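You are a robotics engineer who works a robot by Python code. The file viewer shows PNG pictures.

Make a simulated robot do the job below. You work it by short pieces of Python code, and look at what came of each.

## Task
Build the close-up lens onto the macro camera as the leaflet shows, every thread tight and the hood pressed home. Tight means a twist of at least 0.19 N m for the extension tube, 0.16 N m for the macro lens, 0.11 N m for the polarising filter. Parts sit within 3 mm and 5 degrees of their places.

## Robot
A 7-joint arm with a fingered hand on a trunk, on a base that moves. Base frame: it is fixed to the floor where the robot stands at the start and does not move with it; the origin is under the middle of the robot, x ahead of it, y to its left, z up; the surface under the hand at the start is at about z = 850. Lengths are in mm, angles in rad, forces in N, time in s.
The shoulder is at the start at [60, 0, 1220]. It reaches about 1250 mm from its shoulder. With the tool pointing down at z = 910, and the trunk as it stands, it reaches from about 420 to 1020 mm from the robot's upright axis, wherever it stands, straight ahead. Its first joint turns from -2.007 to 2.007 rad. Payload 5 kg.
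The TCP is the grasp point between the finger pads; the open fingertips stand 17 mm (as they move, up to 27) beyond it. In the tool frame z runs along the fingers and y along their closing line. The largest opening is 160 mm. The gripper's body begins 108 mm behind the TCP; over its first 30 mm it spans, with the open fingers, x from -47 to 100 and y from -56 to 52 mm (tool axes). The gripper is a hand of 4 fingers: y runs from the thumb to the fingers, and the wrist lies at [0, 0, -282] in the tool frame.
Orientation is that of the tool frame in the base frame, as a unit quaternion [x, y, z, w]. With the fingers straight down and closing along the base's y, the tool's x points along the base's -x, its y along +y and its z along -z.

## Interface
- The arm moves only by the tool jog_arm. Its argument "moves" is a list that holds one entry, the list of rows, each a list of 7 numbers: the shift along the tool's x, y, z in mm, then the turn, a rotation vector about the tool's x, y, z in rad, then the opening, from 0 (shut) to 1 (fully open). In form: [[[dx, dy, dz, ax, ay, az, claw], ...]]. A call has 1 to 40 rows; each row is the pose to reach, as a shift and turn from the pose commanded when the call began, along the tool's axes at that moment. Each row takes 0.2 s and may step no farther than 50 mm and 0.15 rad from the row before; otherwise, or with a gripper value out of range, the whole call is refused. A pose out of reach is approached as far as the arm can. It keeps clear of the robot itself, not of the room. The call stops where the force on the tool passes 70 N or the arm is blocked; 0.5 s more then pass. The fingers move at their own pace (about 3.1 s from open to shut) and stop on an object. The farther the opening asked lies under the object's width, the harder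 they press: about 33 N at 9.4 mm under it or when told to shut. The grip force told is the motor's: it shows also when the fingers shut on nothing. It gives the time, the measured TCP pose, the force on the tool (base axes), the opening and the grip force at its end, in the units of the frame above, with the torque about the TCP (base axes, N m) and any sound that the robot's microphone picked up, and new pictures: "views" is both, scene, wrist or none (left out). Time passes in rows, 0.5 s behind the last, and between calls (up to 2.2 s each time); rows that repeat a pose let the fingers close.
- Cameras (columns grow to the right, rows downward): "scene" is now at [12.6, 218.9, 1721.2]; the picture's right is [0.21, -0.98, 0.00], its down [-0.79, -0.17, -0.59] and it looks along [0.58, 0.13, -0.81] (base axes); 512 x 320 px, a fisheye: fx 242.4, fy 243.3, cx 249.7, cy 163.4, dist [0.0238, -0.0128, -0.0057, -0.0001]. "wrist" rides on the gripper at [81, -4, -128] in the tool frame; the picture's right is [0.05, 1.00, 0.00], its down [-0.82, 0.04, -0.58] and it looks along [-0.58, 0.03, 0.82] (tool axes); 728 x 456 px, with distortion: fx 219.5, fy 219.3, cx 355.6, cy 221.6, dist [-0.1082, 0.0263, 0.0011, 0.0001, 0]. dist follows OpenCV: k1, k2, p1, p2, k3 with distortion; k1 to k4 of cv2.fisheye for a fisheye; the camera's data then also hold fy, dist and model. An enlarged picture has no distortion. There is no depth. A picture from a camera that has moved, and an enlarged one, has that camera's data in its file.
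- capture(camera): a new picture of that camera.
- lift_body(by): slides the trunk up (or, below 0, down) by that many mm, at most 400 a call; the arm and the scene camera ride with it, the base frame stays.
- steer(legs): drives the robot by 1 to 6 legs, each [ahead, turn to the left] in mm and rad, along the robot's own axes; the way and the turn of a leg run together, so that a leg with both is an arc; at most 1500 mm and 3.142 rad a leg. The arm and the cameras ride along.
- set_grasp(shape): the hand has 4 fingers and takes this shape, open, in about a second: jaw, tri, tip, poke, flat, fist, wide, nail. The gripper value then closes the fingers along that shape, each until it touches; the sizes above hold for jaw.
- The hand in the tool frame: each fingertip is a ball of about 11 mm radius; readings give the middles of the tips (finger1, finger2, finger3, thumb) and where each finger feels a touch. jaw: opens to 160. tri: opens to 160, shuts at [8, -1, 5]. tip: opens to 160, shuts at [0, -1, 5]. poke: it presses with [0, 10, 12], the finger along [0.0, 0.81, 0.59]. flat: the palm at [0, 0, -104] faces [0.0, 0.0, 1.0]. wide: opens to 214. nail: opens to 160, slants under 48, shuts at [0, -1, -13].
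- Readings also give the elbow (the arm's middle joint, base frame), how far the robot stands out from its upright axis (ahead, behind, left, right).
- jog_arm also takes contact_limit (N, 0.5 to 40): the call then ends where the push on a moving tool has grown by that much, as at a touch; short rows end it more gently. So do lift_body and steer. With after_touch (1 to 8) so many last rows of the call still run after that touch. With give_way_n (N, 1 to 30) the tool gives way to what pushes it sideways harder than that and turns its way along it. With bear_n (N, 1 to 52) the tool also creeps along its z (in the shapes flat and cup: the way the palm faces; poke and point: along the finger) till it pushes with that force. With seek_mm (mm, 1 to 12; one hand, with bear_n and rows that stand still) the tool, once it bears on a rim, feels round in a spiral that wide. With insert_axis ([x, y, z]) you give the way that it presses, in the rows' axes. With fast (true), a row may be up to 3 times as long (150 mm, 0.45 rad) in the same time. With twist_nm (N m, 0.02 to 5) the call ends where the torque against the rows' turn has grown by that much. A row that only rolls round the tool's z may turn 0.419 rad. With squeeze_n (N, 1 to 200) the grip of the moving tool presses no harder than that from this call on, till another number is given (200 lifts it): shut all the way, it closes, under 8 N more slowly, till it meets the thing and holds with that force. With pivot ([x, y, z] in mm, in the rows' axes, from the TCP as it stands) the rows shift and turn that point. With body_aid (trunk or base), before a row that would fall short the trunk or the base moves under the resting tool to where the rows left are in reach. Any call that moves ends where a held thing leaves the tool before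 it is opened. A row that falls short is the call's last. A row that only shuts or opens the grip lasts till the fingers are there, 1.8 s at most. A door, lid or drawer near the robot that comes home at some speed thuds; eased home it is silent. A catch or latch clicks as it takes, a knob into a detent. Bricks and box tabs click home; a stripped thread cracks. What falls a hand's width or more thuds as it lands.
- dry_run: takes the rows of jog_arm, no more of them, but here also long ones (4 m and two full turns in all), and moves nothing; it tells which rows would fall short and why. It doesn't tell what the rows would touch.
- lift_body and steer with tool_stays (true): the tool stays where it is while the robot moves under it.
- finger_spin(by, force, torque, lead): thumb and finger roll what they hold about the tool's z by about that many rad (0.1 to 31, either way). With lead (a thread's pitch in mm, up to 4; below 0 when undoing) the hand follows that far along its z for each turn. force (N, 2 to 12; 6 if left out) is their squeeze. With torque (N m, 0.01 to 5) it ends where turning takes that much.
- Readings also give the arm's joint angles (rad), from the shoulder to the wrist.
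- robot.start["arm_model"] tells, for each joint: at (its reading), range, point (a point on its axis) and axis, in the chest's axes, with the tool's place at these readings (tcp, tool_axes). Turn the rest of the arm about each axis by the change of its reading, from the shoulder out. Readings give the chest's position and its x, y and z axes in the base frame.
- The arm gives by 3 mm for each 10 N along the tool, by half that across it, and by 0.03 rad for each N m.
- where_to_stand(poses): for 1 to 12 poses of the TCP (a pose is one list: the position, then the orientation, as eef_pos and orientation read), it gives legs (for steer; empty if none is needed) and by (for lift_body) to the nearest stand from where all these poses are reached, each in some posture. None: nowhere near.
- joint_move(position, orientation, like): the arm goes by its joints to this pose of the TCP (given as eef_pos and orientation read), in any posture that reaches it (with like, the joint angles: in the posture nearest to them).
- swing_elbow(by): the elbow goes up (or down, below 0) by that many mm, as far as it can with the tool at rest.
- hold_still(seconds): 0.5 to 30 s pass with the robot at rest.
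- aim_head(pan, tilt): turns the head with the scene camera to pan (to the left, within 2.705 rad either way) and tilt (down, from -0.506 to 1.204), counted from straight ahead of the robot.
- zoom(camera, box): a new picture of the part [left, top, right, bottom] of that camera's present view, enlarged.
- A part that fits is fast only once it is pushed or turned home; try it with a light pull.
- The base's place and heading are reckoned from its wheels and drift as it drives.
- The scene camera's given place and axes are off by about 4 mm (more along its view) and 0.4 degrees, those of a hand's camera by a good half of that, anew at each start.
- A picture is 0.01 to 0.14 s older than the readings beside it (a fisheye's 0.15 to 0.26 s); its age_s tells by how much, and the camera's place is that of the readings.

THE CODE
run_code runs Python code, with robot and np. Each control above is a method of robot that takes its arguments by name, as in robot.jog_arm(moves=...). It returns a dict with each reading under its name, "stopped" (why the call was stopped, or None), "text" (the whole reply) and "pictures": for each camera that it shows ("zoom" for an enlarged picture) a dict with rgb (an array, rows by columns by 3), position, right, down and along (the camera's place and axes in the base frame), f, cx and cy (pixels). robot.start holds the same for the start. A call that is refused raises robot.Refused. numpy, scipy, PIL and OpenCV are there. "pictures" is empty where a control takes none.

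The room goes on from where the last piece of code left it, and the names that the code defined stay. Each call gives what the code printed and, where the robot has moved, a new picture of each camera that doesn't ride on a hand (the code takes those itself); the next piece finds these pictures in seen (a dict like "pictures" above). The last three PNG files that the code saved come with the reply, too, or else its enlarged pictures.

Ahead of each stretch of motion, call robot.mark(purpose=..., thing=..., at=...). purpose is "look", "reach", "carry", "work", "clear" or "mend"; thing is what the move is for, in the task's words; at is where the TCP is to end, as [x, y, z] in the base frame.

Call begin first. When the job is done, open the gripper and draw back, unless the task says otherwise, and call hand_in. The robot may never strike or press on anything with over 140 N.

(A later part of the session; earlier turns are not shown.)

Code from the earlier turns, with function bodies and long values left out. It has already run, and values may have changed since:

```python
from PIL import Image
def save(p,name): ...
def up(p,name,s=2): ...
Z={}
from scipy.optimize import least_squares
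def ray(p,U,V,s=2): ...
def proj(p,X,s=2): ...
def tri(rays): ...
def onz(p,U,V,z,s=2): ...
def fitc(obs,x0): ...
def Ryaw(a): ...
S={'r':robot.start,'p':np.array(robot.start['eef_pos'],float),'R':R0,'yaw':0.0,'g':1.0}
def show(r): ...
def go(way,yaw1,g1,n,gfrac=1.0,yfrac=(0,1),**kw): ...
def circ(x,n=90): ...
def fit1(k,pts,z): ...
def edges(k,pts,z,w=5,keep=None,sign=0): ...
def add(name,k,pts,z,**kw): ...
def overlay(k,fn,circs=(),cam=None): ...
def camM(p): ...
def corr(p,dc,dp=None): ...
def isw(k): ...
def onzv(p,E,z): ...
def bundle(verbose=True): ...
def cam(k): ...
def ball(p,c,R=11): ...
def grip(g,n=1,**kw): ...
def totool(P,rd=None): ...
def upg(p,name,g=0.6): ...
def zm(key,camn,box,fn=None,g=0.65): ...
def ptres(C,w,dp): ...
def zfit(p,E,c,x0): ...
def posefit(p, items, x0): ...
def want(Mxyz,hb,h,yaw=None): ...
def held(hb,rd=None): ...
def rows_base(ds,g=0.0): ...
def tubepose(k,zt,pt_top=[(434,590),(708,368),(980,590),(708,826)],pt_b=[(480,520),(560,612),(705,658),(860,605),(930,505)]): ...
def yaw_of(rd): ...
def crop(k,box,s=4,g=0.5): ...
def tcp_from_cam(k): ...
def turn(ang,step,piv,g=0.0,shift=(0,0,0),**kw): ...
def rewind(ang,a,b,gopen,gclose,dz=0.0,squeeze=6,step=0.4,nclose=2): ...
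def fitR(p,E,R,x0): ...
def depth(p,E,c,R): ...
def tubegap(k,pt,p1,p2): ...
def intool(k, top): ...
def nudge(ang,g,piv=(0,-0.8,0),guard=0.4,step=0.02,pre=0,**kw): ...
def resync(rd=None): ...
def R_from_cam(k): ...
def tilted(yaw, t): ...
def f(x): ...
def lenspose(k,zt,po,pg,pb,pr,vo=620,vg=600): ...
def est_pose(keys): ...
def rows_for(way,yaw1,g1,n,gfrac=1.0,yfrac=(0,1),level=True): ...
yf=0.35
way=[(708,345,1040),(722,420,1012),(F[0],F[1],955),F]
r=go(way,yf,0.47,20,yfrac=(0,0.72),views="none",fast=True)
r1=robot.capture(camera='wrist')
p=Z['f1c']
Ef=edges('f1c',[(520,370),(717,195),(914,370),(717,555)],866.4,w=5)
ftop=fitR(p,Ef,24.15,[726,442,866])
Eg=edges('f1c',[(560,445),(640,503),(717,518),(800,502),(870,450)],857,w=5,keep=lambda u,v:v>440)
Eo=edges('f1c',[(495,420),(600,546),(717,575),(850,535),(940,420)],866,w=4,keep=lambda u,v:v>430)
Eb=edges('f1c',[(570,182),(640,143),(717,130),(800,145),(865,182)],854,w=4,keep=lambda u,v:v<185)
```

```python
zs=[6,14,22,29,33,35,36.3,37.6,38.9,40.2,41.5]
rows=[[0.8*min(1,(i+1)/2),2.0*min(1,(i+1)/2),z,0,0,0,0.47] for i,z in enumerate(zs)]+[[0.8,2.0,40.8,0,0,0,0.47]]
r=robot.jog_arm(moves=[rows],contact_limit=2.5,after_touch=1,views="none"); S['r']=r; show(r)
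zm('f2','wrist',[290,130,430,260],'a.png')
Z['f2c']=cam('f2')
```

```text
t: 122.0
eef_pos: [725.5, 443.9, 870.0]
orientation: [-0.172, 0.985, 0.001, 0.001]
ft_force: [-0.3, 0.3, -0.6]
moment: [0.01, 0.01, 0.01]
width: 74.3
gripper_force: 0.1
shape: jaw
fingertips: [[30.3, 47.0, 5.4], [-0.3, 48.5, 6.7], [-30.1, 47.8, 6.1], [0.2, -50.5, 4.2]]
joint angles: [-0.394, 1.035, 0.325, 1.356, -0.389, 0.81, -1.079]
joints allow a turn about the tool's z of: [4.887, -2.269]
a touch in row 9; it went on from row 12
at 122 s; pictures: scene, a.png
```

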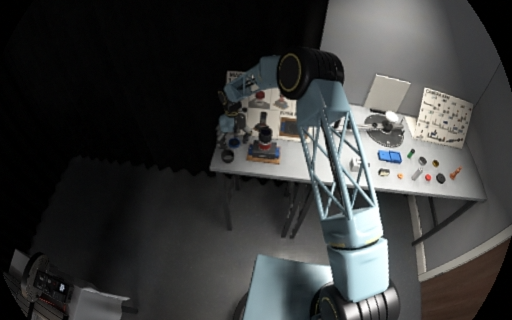

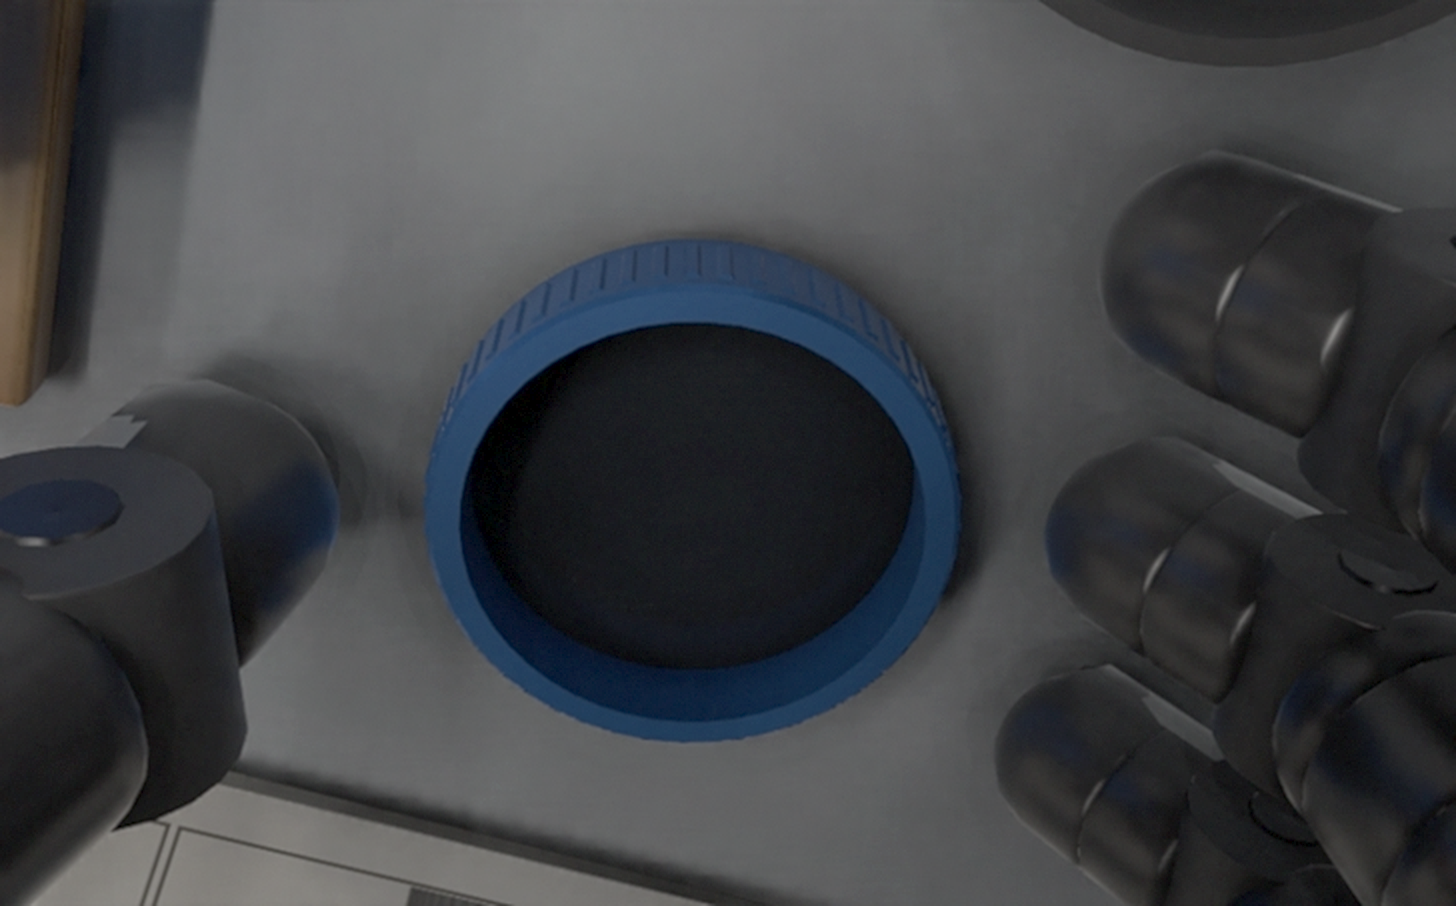

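```python
Ef=edges('f2c',[(460,520),(693,323),(926,520),(693,721)],866.4,w=5)
ftop=fitR(Z['f2c'],Ef,24.15,[726,442,866]); print(ftop,intool('f2',ftop),tcp_from_cam('f2'))
Z['f1Hc']=cam('f1H'); p=Z['f1Hc']
Eh=edges('f1Hc',[(424,540),(650,819),(997,400),(775,123)],885,w=5); htop=fitR(p,Eh,27.27,[635,448,885]); print('hood',htop)
Eho=edges('f1Hc',[(650,838),(900,715),(1019,390),(785,90)],885,w=4,keep=lambda u,v:u>650); print('hood outer',np.median(np.hypot(*(onzv(p,Eho,htop[2])[:,:2]-htop[:2]).T)))
Ehb=edges('f1Hc',[(680,280),(790,385),(804,470),(700,680),(590,724)],849,w=4,keep=lambda u,v:u>680 or (v>700 and u>520)); print('hood bottom inner',zfit(p,Ehb,htop,[849,21]))
```

```text
f2c 118 [725.46 443.87 866.4   24.08] 0.03
[725.67 443.95 866.03] [ 0.19 -0.85  3.74] [725.64 445.1  869.9 ]
f1Hc 120 [634.84 447.25 885.    27.23] 0.03
hood [634.82 447.3  884.81]
f1Hc 64 [634.82 447.26 885.    29.2 ] 0.02
hood outer 29.24786298796071
f1Hc 63 [634.73 447.52 849.    21.99] 0.02
hood bottom inner (array([849.97,  21.88]), np.float64(0.020865612221592923))
at 122 s; pictures: none, as the robot has not moved
```

```python
r=grip(0.08,5,squeeze_n=10,views="none"); show(r)
zm('f3','wrist',[290,130,430,260],'a.png')
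```

```text
t: 123.8
eef_pos: [725.5, 443.9, 870.2]
orientation: [-0.172, 0.985, 0.001, 0.001]
ft_force: [0.4, -0.3, -0.4]
mean force: [0.02, -0.19, 0.41]
moment: [0.03, 0.02, 0.0]
width: 42.3
gripper_force: 10.3
shape: jaw
fingertips: [[30.4, 23.2, 4.9], [-0.6, 38.6, 7.1], [-30.3, 23.5, 6.4], [0.0, -36.0, 4.5]]
touch: [[21.9, 17.4, 4.5], [-0.8, 29.7, 6.7], [-22.9, 18.9, 6.1], [-0.5, -25.6, 4.2]]
joint angles: [-0.394, 1.035, 0.325, 1.356, -0.389, 0.812, -1.079]
joints allow a turn about the tool's z of: [4.887, -2.269]
at 124 s; pictures: scene, a.png
```

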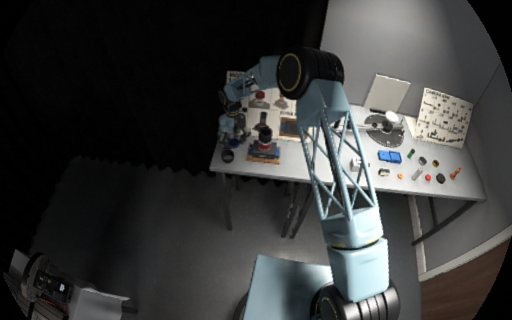

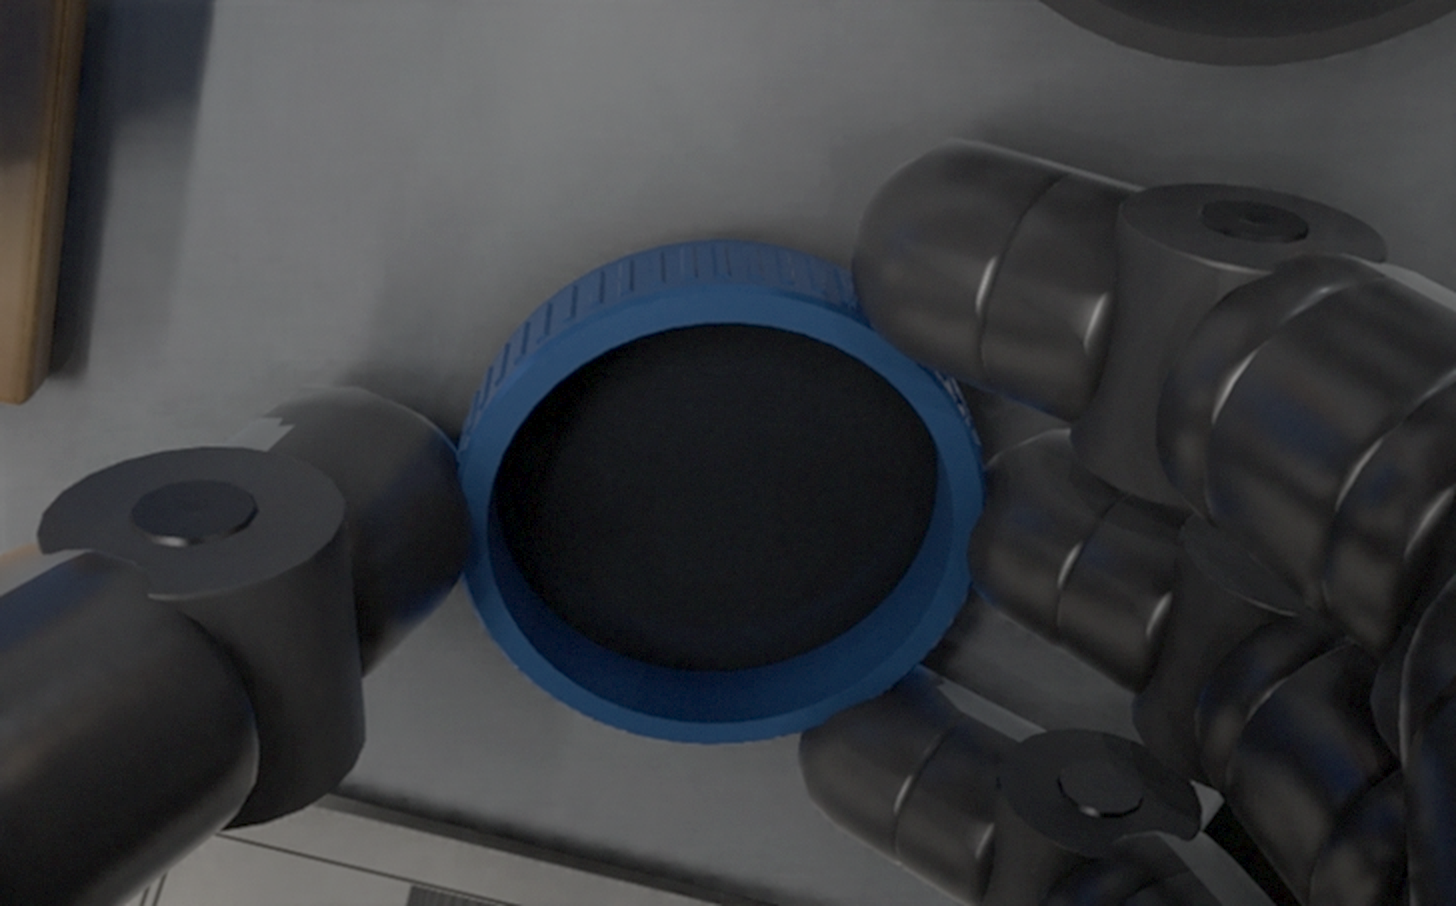

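```python
P,T=est_pose(['f2','f3']); print(P,T)
S['p']=P; S['R']=tilted(0.35,T*0.5); S['yaw']=0.35; S['g']=0.08
AX=np.array([699.3,296.7]); yw=2.25
tg=np.r_[AX,1029]-Ryaw(yw).apply([0.1,1.6,0])
robot.mark(purpose="carry",thing="polarising filter",at=[float(tg[0]),float(tg[1]),1016])
way=[(P[0],P[1],900),(724,440,975),(719,410,1030),(707,340,1046),tg]
rows=rows_for(way,yw,0.08,19,yfrac=(0.2,1)); A=np.array(rows); print(np.abs(np.diff(A[:,5])).max())
print(np.c_[S['R'].apply(A[:,:3])+S['p'],S['yaw']-A[:,5]][::2])
r=go(way,yw,0.08,19,yfrac=(0.2,1),views="none"); show(r)
zm('f4','wrist',[290,120,430,260],'a.png')
```

```text
[725.57 444.5  870.07] [-1.44 -0.88]
0.14365909728232973
[[ 725.57  444.5   877.49    0.35]
 [ 725.57  444.5   899.69    0.35]
 [ 725.27  443.72  930.15    0.47]
 [ 724.33  441.03  965.54    0.7 ]
 [ 722.32  430.64 1004.05    0.96]
 [ 718.46  406.84 1031.65    1.24]
 [ 712.39  371.92 1042.5     1.53]
 [ 706.67  337.97 1045.95    1.8 ]
 [ 702.85  313.56 1038.48    2.05]
 [ 700.48  297.78 1029.      2.25]]
t: 128.1
eef_pos: [700.8, 297.0, 1027.4]
orientation: [0.902, -0.432, -0.002, -0.001]
ft_force: [0.0, 0.4, -0.1]
moment: [-0.02, 0.01, 0.01]
width: 42.3
gripper_force: 10.1
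shape: jaw
fingertips: [[30.4, 23.2, 4.9], [0.4, 38.1, 7.1], [-30.3, 23.5, 6.4], [0.0, -36.0, 4.5]]
touch: [[22.5, 18.5, 4.8], [-1.2, 30.1, 6.6], [-22.6, 19.2, 5.9], [-0.3, -26.2, 4.3]]
joint angles: [0.122, 0.819, 0.824, 1.665, -0.698, 0.977, -2.869]
joints allow a turn about the tool's z of: [6.283, -0.349]
at 128 s; pictures: scene, a.png
```

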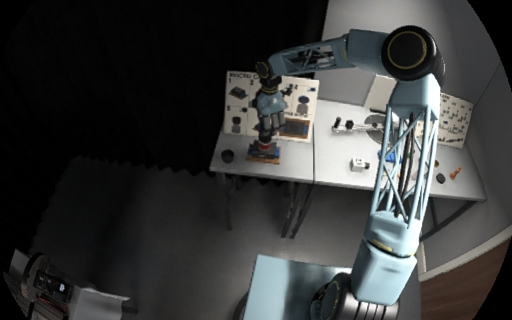

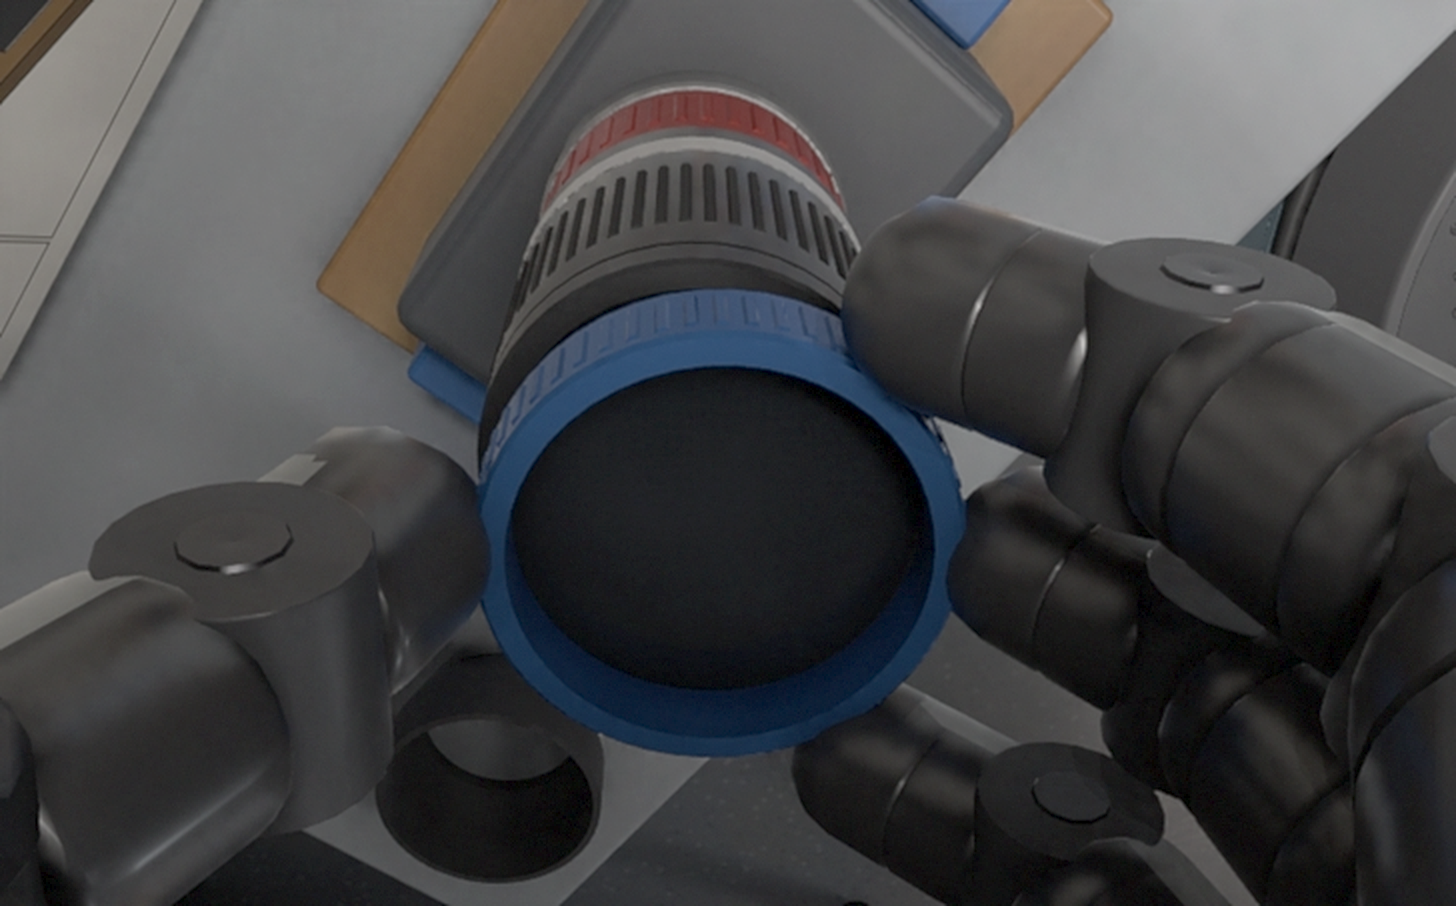

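```python
def filtpose(k,zt,pi,pg,pb,pl,pr,vg=600,vb=330):
    Z[k+'c']=cam(k); q=Z[k+'c']
    ei=edges(k+'c',pi,zt,w=6); eg=edges(k+'c',pg,zt-10,w=6,keep=lambda u,v:v>vg); eb=edges(k+'c',pb,zt-13,w=4,keep=lambda u,v:v<vb and u<830)
    x,s=posefit(q,[(ei,0,24.15),(eg,9.92,24.15),(eb,12.9,27.65)],[699,296,zt]); n=np.array([x[3],x[4],1.]);n/=np.linalg.norm(n); bot=x[:3]-16.5*n
    print('top',x[:3],'tilt',np.degrees(x[3:]),round(s,3),'bottom',bot,'tool',intool(k,bot),intool(k,x[:3]))
    el=edges(k+'c',pl,993,w=3,keep=lambda u,v:v<pl[0][1]+3 and u<835); er=edges(k+'c',pr,912.5,w=3,keep=lambda u,v:v<pr[0][1]+3)
    def f(c): return np.r_[np.hypot(*(onzv(q,el,c[2]-4.7)[:,:2]-c[:2]).T)-27.77,np.hypot(*(onzv(q,er,c[2]-85.1)[:,:2]-c[:2]).T)-26.85]
    rr=least_squares(f,[699,296,997.5]); print('lens top',rr.x,np.std(rr.fun),'filter bottom - lens top',bot-rr.x,'top-top',x[2]-rr.x[2])
    return x,bot,rr.x
x,bot,lt=filtpose('f4',1024,[(505,550),(720,366),(936,550),(720,736)],[(545,618),(620,670),(720,689),(820,668),(895,615)],[(570,333),(640,301),(715,289),(780,296),(830,313)],[(560,287),(620,255),(695,242),(770,254),(830,284)],[(575,150),(625,108),(693,92),(760,107),(810,148)])
```

```text
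f4c 117 [ 698.66  293.98 1024.     24.27] 0.14
f4c 42 [ 698.68  294.7  1014.     24.01] 0.03
f4c 20 [ 698.05  294.56 1011.     28.5 ] 0.02
top [ 698.72  293.77 1024.23] tilt [-0.59 -1.48] 0.032 bottom [ 698.89  294.19 1007.74] tool [ 0.13  1.53 20.12] [0.32 1.92 3.62]
f4c 19 [700.6  295.16 993.    26.6 ] 0.04
f4c 30 [699.93 296.65 912.5   26.74] 0.03
lens top [699.08 297.31 993.36] 0.10408353370357029 filter bottom - lens top [-0.19 -3.12 14.38] top-top 30.868956711777287
at 128 s; pictures: none, as the robot has not moved
```

```python
Z['u2c']=cam('u2'); p=Z['u2c']
eo=edges('u2c',[(510,520),(590,668),(712,706),(840,660),(911,520)],997.5,w=5,keep=lambda u,v:v>500)
eg=edges('u2c',[(570,515),(710,390),(849,515),(710,645)],992.5,w=5)
def f(x): return np.r_[np.hypot(*(onzv(p,eo,x[2])[:,:2]-x[:2]).T)-27.85,np.hypot(*(onzv(p,eg,x[2]-x[3])[:,:2]-x[:2]).T)-19.81]
rr=least_squares(f,[699,296,997,4.9]); print(rr.x,np.std(rr.fun)); topu=rr.x[:3]
el=edges('u2c',[(560,383),(630,340),(710,327),(790,341),(860,383)],992,w=4,keep=lambda u,v:v<385); er=edges('u2c',[(600,250),(650,210),(708,197),(770,211),(818,250)],912.5,w=3,keep=lambda u,v:v<250)
dl=topu[2]-depth(p,el,topu,27.85); df=topu[2]-depth(p,er,topu,26.85); print(dl,df)
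q=Z['f4c']
el=edges('f4c',[(560,290),(620,255),(695,242),(770,254),(830,286)],993,w=4,keep=lambda u,v:v<300 and u<835); er=edges('f4c',[(575,150),(625,108),(693,92),(760,107),(810,148)],912.5,w=3,keep=lambda u,v:v<153)
for zt in (995,997.5,1000):
    a=least_squares(lambda c:np.hypot(*(onzv(q,el,zt-dl)[:,:2]-c).T)-27.85,[699,296]); b=least_squares(lambda c:np.hypot(*(onzv(q,er,zt-df)[:,:2]-c).T)-26.85,[699,296]); print(zt,a.x,np.std(a.fun),b.x,np.std(b.fun))
print(tcp_from_cam('f4'),R_from_cam('f4').apply([0,0,-1])*1000,tcp_from_cam('u2'))
```

```text
u2c 68 [700.64 297.57 997.5   27.78] 0.03
u2c 118 [700.59 297.59 992.5   19.83] 0.03
[700.62 297.56 997.36   4.76] 0.033886172104772065
u2c 29 [700.47 297.69 992.    28.19] 0.03
u2c 29 [700.8  297.72 912.5   26.69] 0.02
5.966579651929351 83.75268538435353
f4c 26 [699.41 296.38 993.    28.08] 0.14
f4c 30 [699.93 296.65 912.5   26.74] 0.03
995 [698.75 297.16] 0.1618487734630005 [699.66 296.94] 0.025503504518293956
997.5 [699.28 296.56] 0.14566797423042563 [700.05 296.55] 0.03803668073648919
1000 [699.8  295.95] 0.13651918390598206 [700.43 296.17] 0.06458636061377136
[ 699.84  295.5  1028.06] [   0.81   -1.87 1000.  ] [ 700.17  299.36 1028.74]
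at 128 s; pictures: none, as the robot has not moved
```

```python
cx,cy=0.6,2.2
ds=[(cx*0.7,cy*0.7,-2.5),(cx,cy,-5),(cx,cy,-7.2)]+[(cx,cy,-z) for z in np.arange(8.4,16.1,1.0)]
r=robot.jog_arm(moves=[rows_base(ds,0.08)],contact_limit=3,views="none"); S['r']=r; show(r)
zm('f5','wrist',[290,120,430,260],'a.png')
```

```text
t: 129.9
eef_pos: [699.8, 298.0, 1018.3]
orientation: [0.901, -0.433, -0.002, 0.0]
ft_force: [0.1, -1.4, -0.2]
moment: [-0.04, 0.01, -0.02]
width: 41.5
gripper_force: 10.2
shape: jaw
fingertips: [[30.4, 23.2, 4.9], [0.4, 38.1, 7.1], [-30.3, 23.5, 6.4], [-0.4, -36.0, 5.4]]
touch: [[22.1, 17.0, 5.6], [-0.3, 29.5, 6.6], [-23.2, 17.8, 5.9], [-0.1, -26.3, 5.4]]
joint angles: [0.112, 0.831, 0.813, 1.662, -0.705, 0.969, -2.859]
joints allow a turn about the tool's z of: [6.283, -0.349]
stopped in row 7: the force on the tool changed by as much as was asked; the commanded pose now lies on the row's line, as far along as the tool got
at 130 s; pictures: scene, a.png
```

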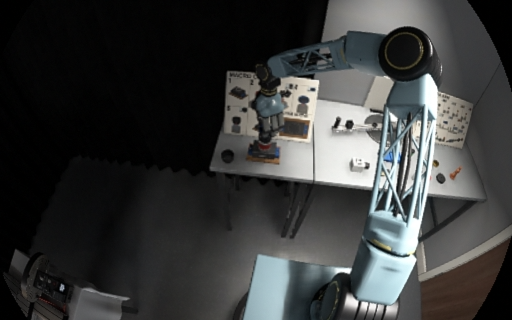

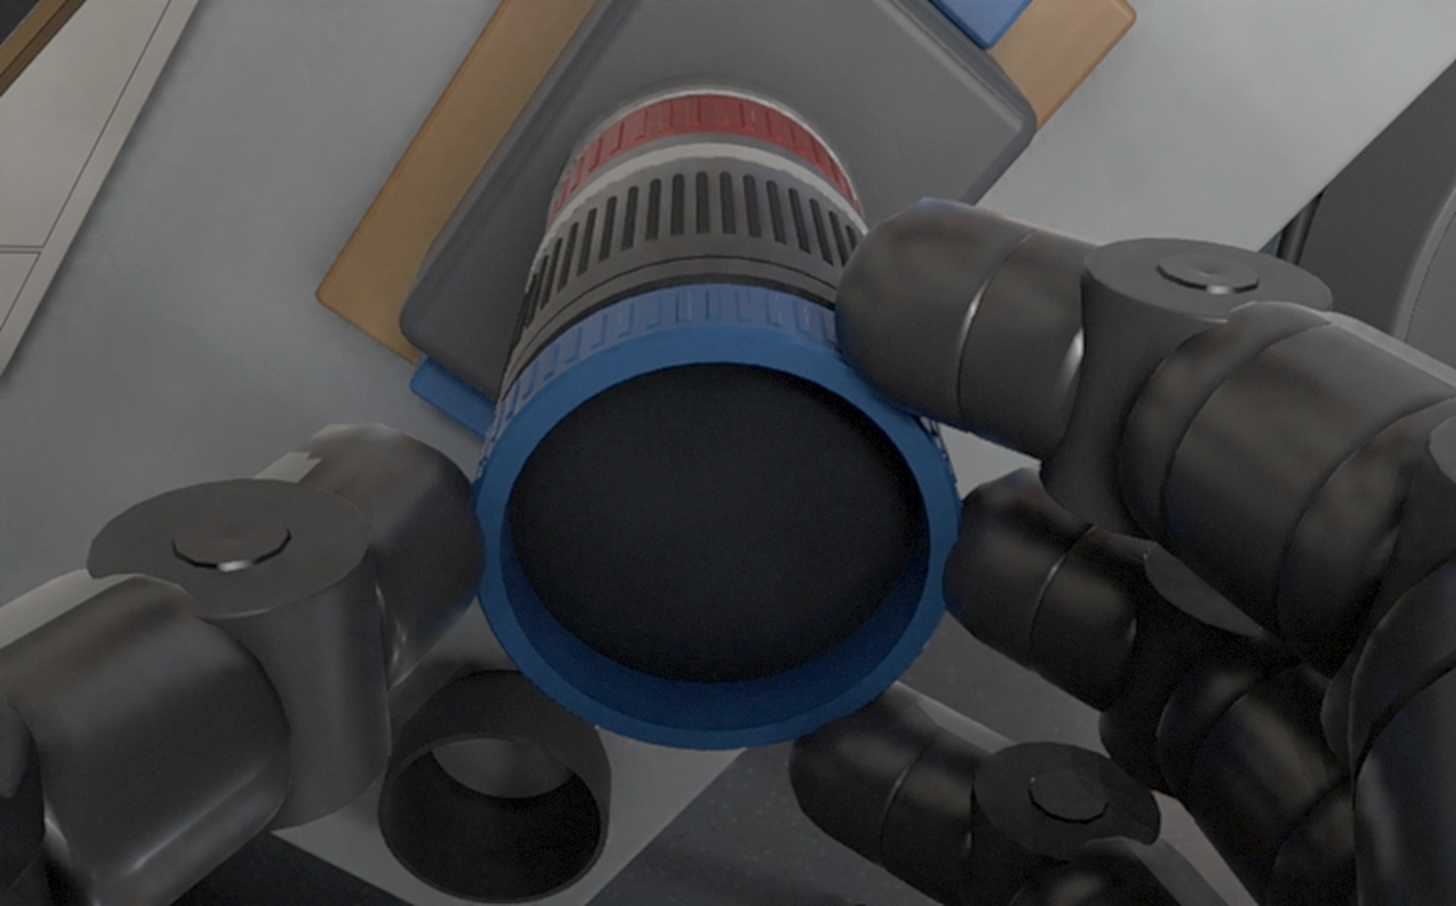

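```python
def filtpose(k,zt,pi,pg,pb,pl,pr,vg=595,vb=325):
    Z[k+'c']=cam(k); q=Z[k+'c']
    ei=edges(k+'c',pi,zt,w=7); eg=edges(k+'c',pg,zt-10,w=7,keep=lambda u,v:v>vg); eb=edges(k+'c',pb,zt-13,w=5,keep=lambda u,v:v<vb and u<825)
    x,s=posefit(q,[(ei,0,24.15),(eg,9.92,24.15),(eb,12.9,27.65)],[699,296,zt]); n=np.array([x[3],x[4],1.]);n/=np.linalg.norm(n); bot=x[:3]-16.5*n
    print('top',x[:3],'tilt',np.degrees(x[3:]),round(s,3),'bottom',bot,'tool',intool(k,bot),intool(k,x[:3]))
    el=edges(k+'c',pl,992,w=4,keep=lambda u,v:v<pl[0][1]+3 and u<830); er=edges(k+'c',pr,912.5,w=3,keep=lambda u,v:v<pr[0][1]+3)
    b=least_squares(lambda c:np.hypot(*(onzv(q,er,997-df)[:,:2]-c).T)-26.85,[699,296]); print('stack axis',b.x)
    c=fitR(q,ei,24.15,x[:3]); print('blue bottom - line (if coaxial)',depth(q,eb,c,27.65)-depth(q,el,c,27.85))
    return x
x=filtpose('f5',1014,[(500,545),(715,362),(930,545),(715,730)],[(540,612),(615,664),(715,682),(815,661),(890,608)],[(565,328),(635,296),(710,284),(775,291),(825,308)],[(570,298),(630,268),(705,256),(775,267),(825,290)],[(582,155),(635,112),(705,96),(772,111),(822,153)])
```

```text
f5c 118 [ 698.35  299.22 1014.     24.5 ] 0.03
f5c 42 [ 698.37  299.26 1004.     24.41] 0.06
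f5c 20 [ 697.97  299.62 1001.     28.62] 0.02
top [ 699.2   298.35 1016.01] tilt [-0.11  0.09] 0.04 bottom [699.23 298.32 999.51] tool [ 0.78  1.3  20.59] [0.7  1.33 4.09]
f5c 14 [697.17 301.28 992.    30.15] 0.03
f5c 28 [698.64 298.83 912.5   26.92] 0.02
stack axis [698.81 298.66]
blue bottom - line (if coaxial) 7.636019134790558
at 130 s; pictures: none, as the robot has not moved
```

```python
robot.mark(purpose="work",thing="polarising filter",at=[700,298,1015])
r=turn(6.6,0.3,[0.7,1.3,0],g=0.08,squeeze_n=6,bear_n=2,twist_nm=0.09)
zm('f6','wrist',[290,120,430,260],'a.png')
```

```text
t: 136.6
eef_pos: [699.8, 297.9, 1016.0]
orientation: [0.822, -0.57, 0.0, -0.003]
ft_force: [0.6, -2.0, 0.9]
moment: [-0.05, 0.01, 0.02]
width: 42.1
gripper_force: 6.1
shape: jaw
fingertips: [[30.2, 24.3, 6.2], [0.0, 37.9, 5.8], [-30.3, 23.5, 6.4], [-0.8, -37.0, 4.6]]
touch: [[22.2, 20.2, 6.3], [1.3, 30.4, 6.2], -, [-0.5, -25.4, 4.1]]
joint angles: [-0.934, 0.794, -0.728, 1.669, 0.641, 0.925, 2.74]
joints allow a turn about the tool's z of: [0.524, -6.283]
yaw -4.35 turned 6.6
at 137 s; pictures: scene, a.png
```

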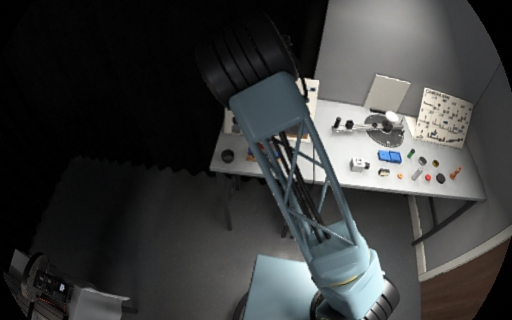

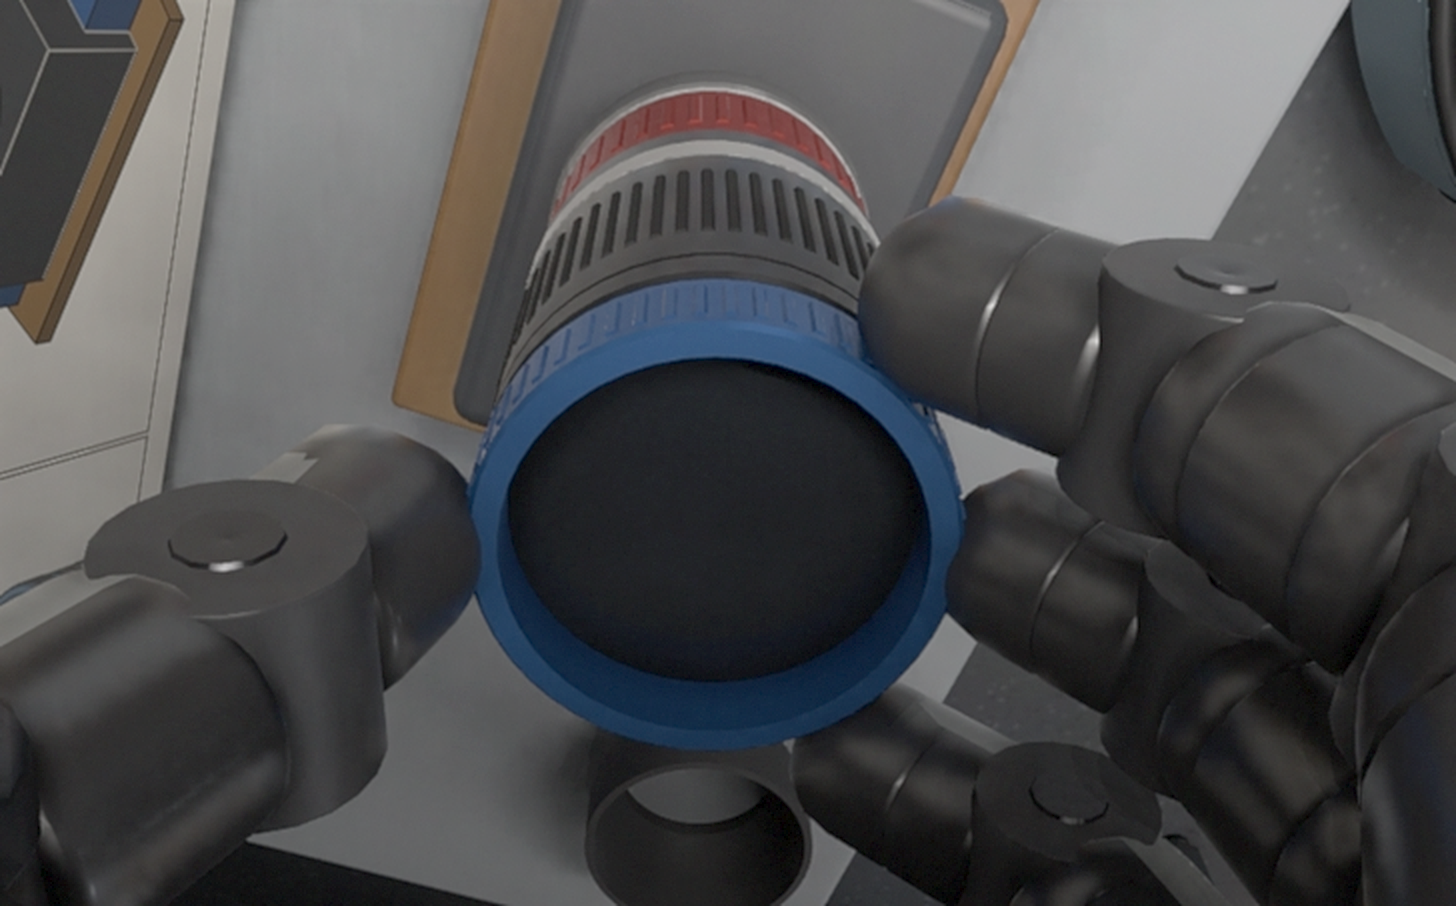

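```python
x=filtpose('f6',1014,[(497,542),(714,358),(932,542),(714,730)],[(538,612),(613,664),(714,682),(815,661),(891,608)],[(565,323),(635,291),(710,279),(775,286),(825,303)],[(570,296),(630,266),(708,253),(775,263),(825,285)],[(584,152),(637,109),(709,93),(776,108),(826,150)])
r=rewind(6.6,(1.0,1.0),(0,-0.3),0.43,0.25,dz=2.0,squeeze=6,nclose=3)
if r['stopped'] is None and r['gripper_force']>4:
    zm('f7','wrist',[290,120,430,260],'a.png')
    r=turn(6.6,0.25,[0,-0.3,0],g=0.25,twist_nm=0.08)
    zm('f8','wrist',[290,120,430,260],'b.png')
```

```text
f6c 105 [ 699.28  296.39 1014.     24.17] 0.02
f6c 41 [ 699.34  296.32 1004.     24.26] 0.04
f6c 20 [ 699.1   296.78 1001.     28.07] 0.03
top [ 699.33  296.28 1014.2 ] tilt [-0.09  0.1 ] 0.027 bottom [699.35 296.25 997.7 ] tool [ 1.67  1.25 19.55] [1.59 1.16 3.05]
f6c 20 [699.34 297.79 992.    28.48] 0.13
f6c 32 [699.22 296.73 912.5   26.81] 0.03
stack axis [699.28 296.63]
blue bottom - line (if coaxial) 7.238514160690329
t: 143.1
eef_pos: [700.3, 299.4, 1013.5]
orientation: [0.903, -0.43, 0.001, 0.0]
ft_force: [0.8, 0.1, -0.2]
mean force: [1.22, 0.84, -0.16]
moment: [0.03, 0.02, -0.01]
width: 49.0
gripper_force: 6.2
shape: jaw
fingertips: [[30.0, 31.9, 5.4], [0.7, 36.9, 5.6], [-30.3, 31.9, 5.2], [-0.8, -37.0, 4.6]]
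touch: [-, [0.8, 29.1, 6.2], -, [-0.5, -26.2, 3.4]]
joint angles: [0.124, 0.843, 0.833, 1.67, -0.738, 0.967, -2.84]
joints allow a turn about the tool's z of: [6.283, -0.349]
t: 149.0
eef_pos: [699.1, 298.4, 1013.4]
orientation: [0.82, -0.573, -0.001, -0.003]
ft_force: [3.1, 1.2, -0.1]
moment: [-0.01, 0.02, 0.01]
width: 45.6
gripper_force: 6.0
shape: jaw
fingertips: [[30.3, 29.8, 5.6], [-0.1, 36.9, 6.7], [-29.9, 30.0, 5.8], [-0.8, -37.0, 4.6]]
touch: [-, [0.6, 28.1, 7.5], -, [-0.6, -27.1, 4.3]]
joint angles: [-0.932, 0.798, -0.728, 1.674, 0.648, 0.923, 2.738]
joints allow a turn about the tool's z of: [0.524, -6.283]
yaw -4.35 turned 6.6
at 149 s; pictures: scene, a.png, b.png
```

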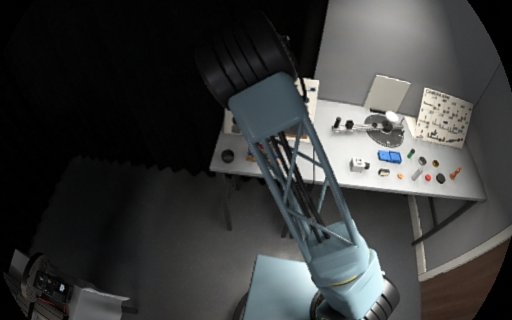

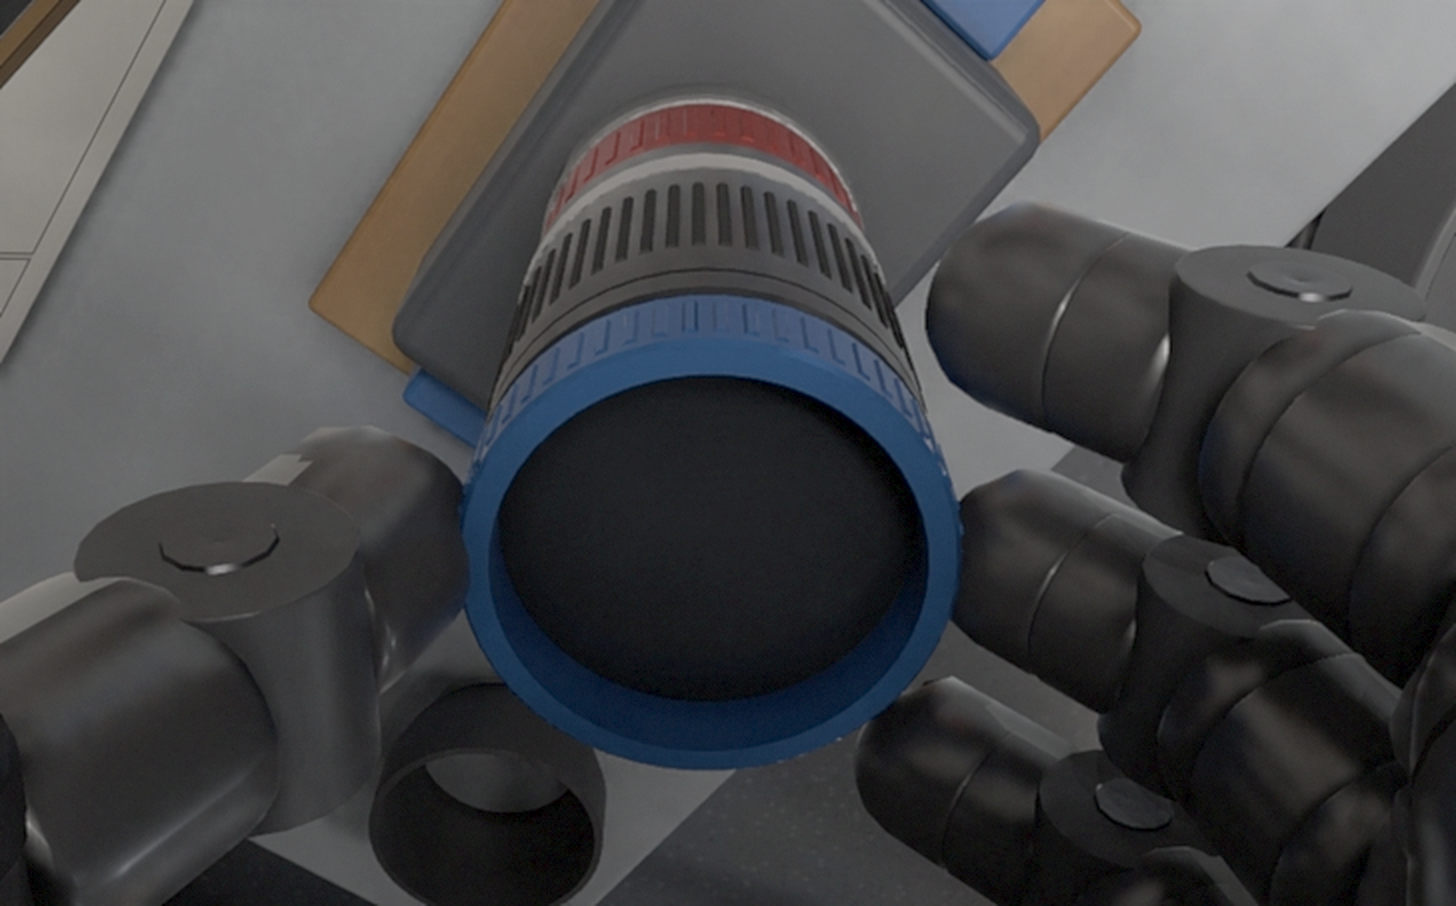

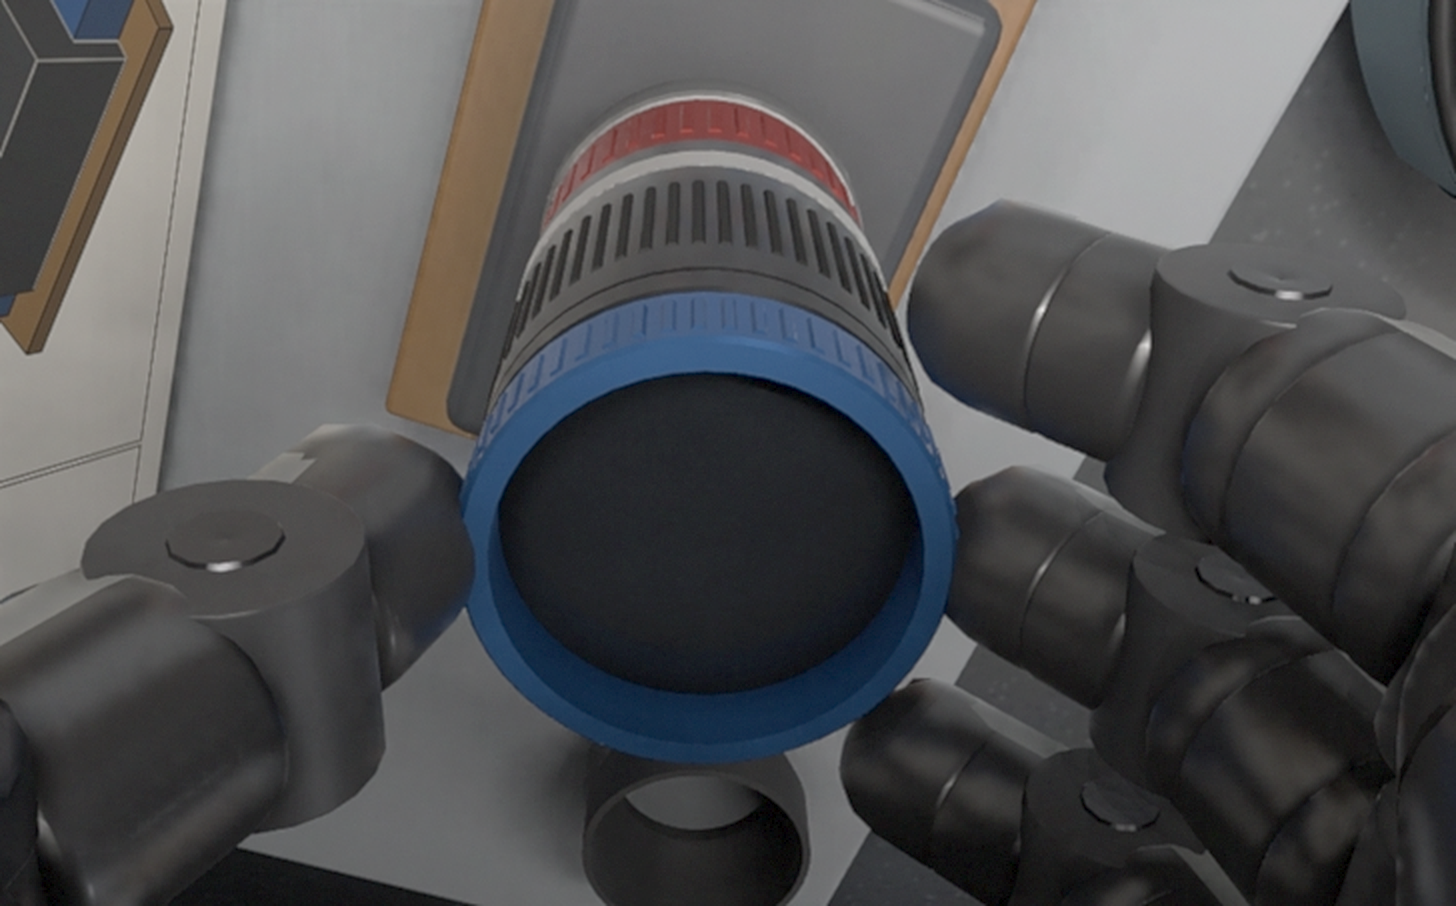

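```python
r=rewind(6.6,(0.3,0.0),(0,-0.2),0.43,0.25,dz=0.8,squeeze=6,nclose=3)
if r['stopped'] is None and r['gripper_force']>4:
    zm('f9','wrist',[290,120,430,260])
    r=turn(6.6,0.2,[0,-0.2,0],g=0.25,twist_nm=0.07)
    zm('f10','wrist',[290,120,430,260],'b.png')
```

```text
t: 155.6
eef_pos: [699.3, 297.1, 1013.9]
orientation: [0.903, -0.43, 0.0, 0.0]
ft_force: [1.4, 0.7, -0.2]
mean force: [0.89, 0.7, 0.17]
moment: [0.0, 0.0, 0.01]
width: 47.3
gripper_force: 6.1
shape: jaw
fingertips: [[29.4, 31.7, 6.6], [0.6, 37.5, 5.9], [-29.9, 30.3, 5.6], [-0.8, -37.0, 4.6]]
touch: [-, [-1.3, 28.1, 5.7], -, [1.5, -26.8, 3.6]]
joint angles: [0.124, 0.845, 0.833, 1.669, -0.735, 0.97, -2.845]
joints allow a turn about the tool's z of: [6.283, -0.349]
t: 162.6
eef_pos: [699.8, 298.3, 1012.0]
orientation: [0.941, -0.338, 0.003, -0.001]
ft_force: [-0.4, 1.9, 0.5]
moment: [-0.02, 0.02, 0.01]
width: 47.2
gripper_force: 6.5
shape: jaw
fingertips: [[29.4, 31.7, 6.6], [0.1, 37.2, 7.3], [-29.9, 30.3, 5.6], [-0.8, -37.0, 4.6]]
touch: [-, [-1.0, 28.9, 6.4], -, [0.7, -27.0, 3.9]]
joint angles: [-0.853, 0.752, -0.597, 1.674, 0.525, 0.873, 2.297]
joints allow a turn about the tool's z of: [1.047, -6.283]
stopped in row 31: the torque grew by the amount asked; the commanded pose is now the measured one
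yaw -3.831 turned 6.081
at 163 s; pictures: scene, b.png
```

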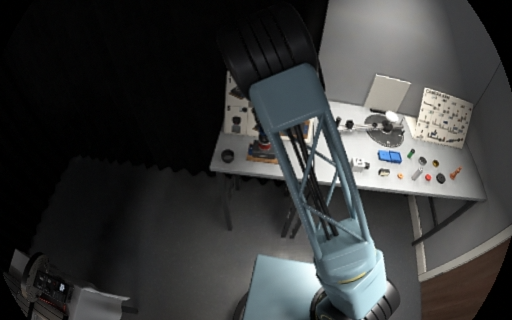

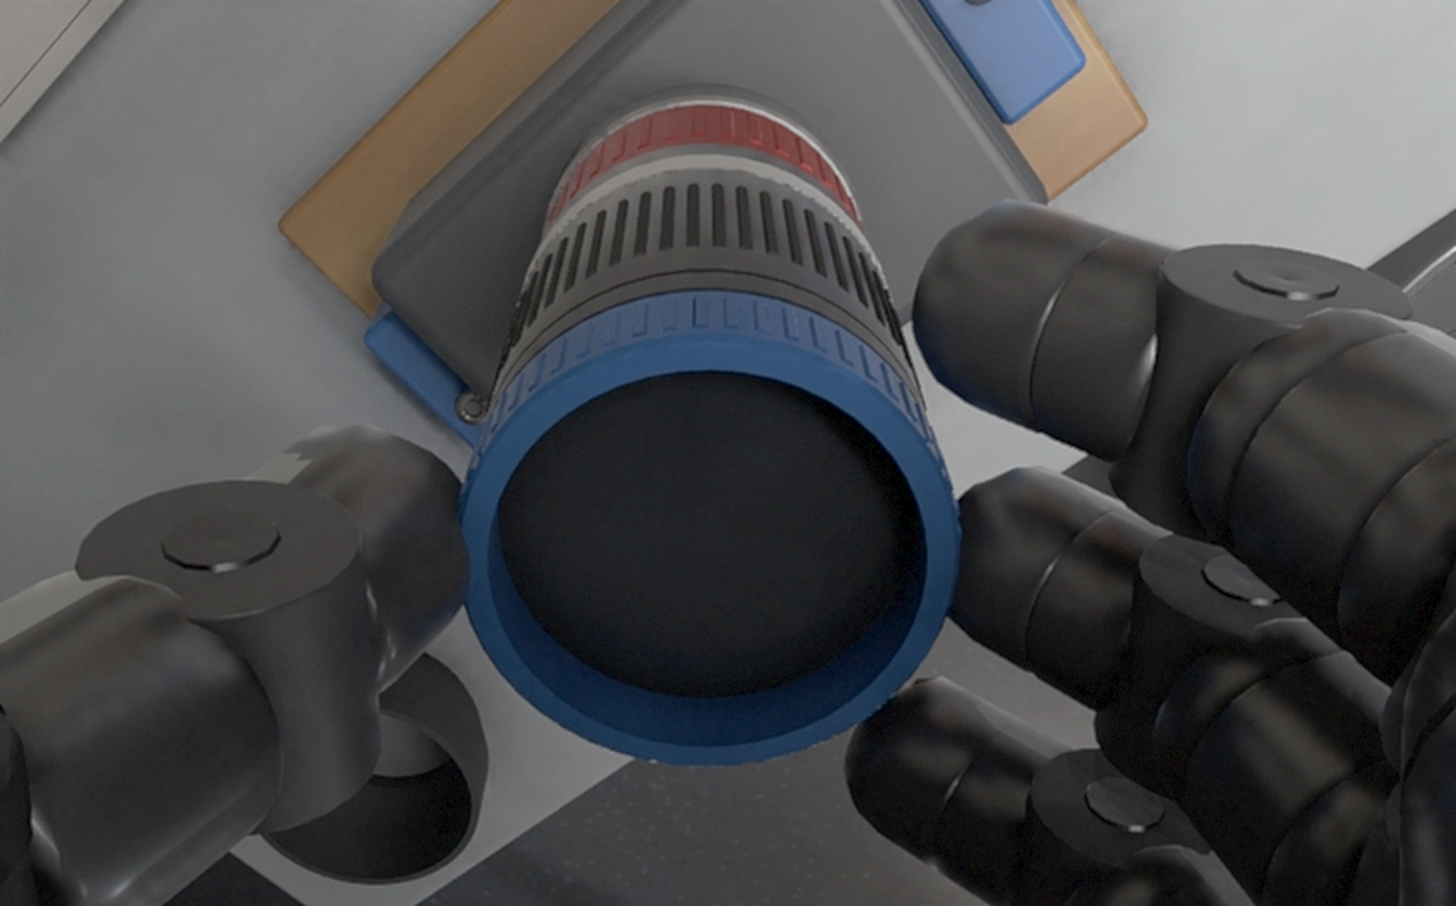

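```python
r=nudge(0.14,0.24,piv=(0,-0.1,0),guard=0.24,step=0.028,pre=1,squeeze_n=8.5)
zm('f11','wrist',[290,120,430,260])
Image.fromarray(np.vstack([crop('f10',(560,150,860,380),s=3,g=0.6),crop('f11',(560,150,860,380),s=3,g=0.6)])).save('a.png')
```

```text
t: 164.7
eef_pos: [700.2, 298.2, 1012.4]
orientation: [0.919, -0.395, 0.0, -0.002]
ft_force: [-0.4, 3.0, 0.3]
moment: [-0.02, 0.01, 0.17]
width: 45.0
gripper_force: 9.0
shape: jaw
fingertips: [[29.6, 28.3, 6.4], [0.1, 37.2, 7.3], [-30.2, 28.2, 5.6], [-0.8, -37.0, 4.6]]
touch: [-, [-1.1, 28.9, 7.2], -, [1.7, -26.7, 3.7]]
joint angles: [-0.869, 0.763, -0.625, 1.672, 0.55, 0.887, 2.403]
joints allow a turn about the tool's z of: [0.873, -6.283]
yaw -3.953
at 165 s; pictures: scene, a.png
```

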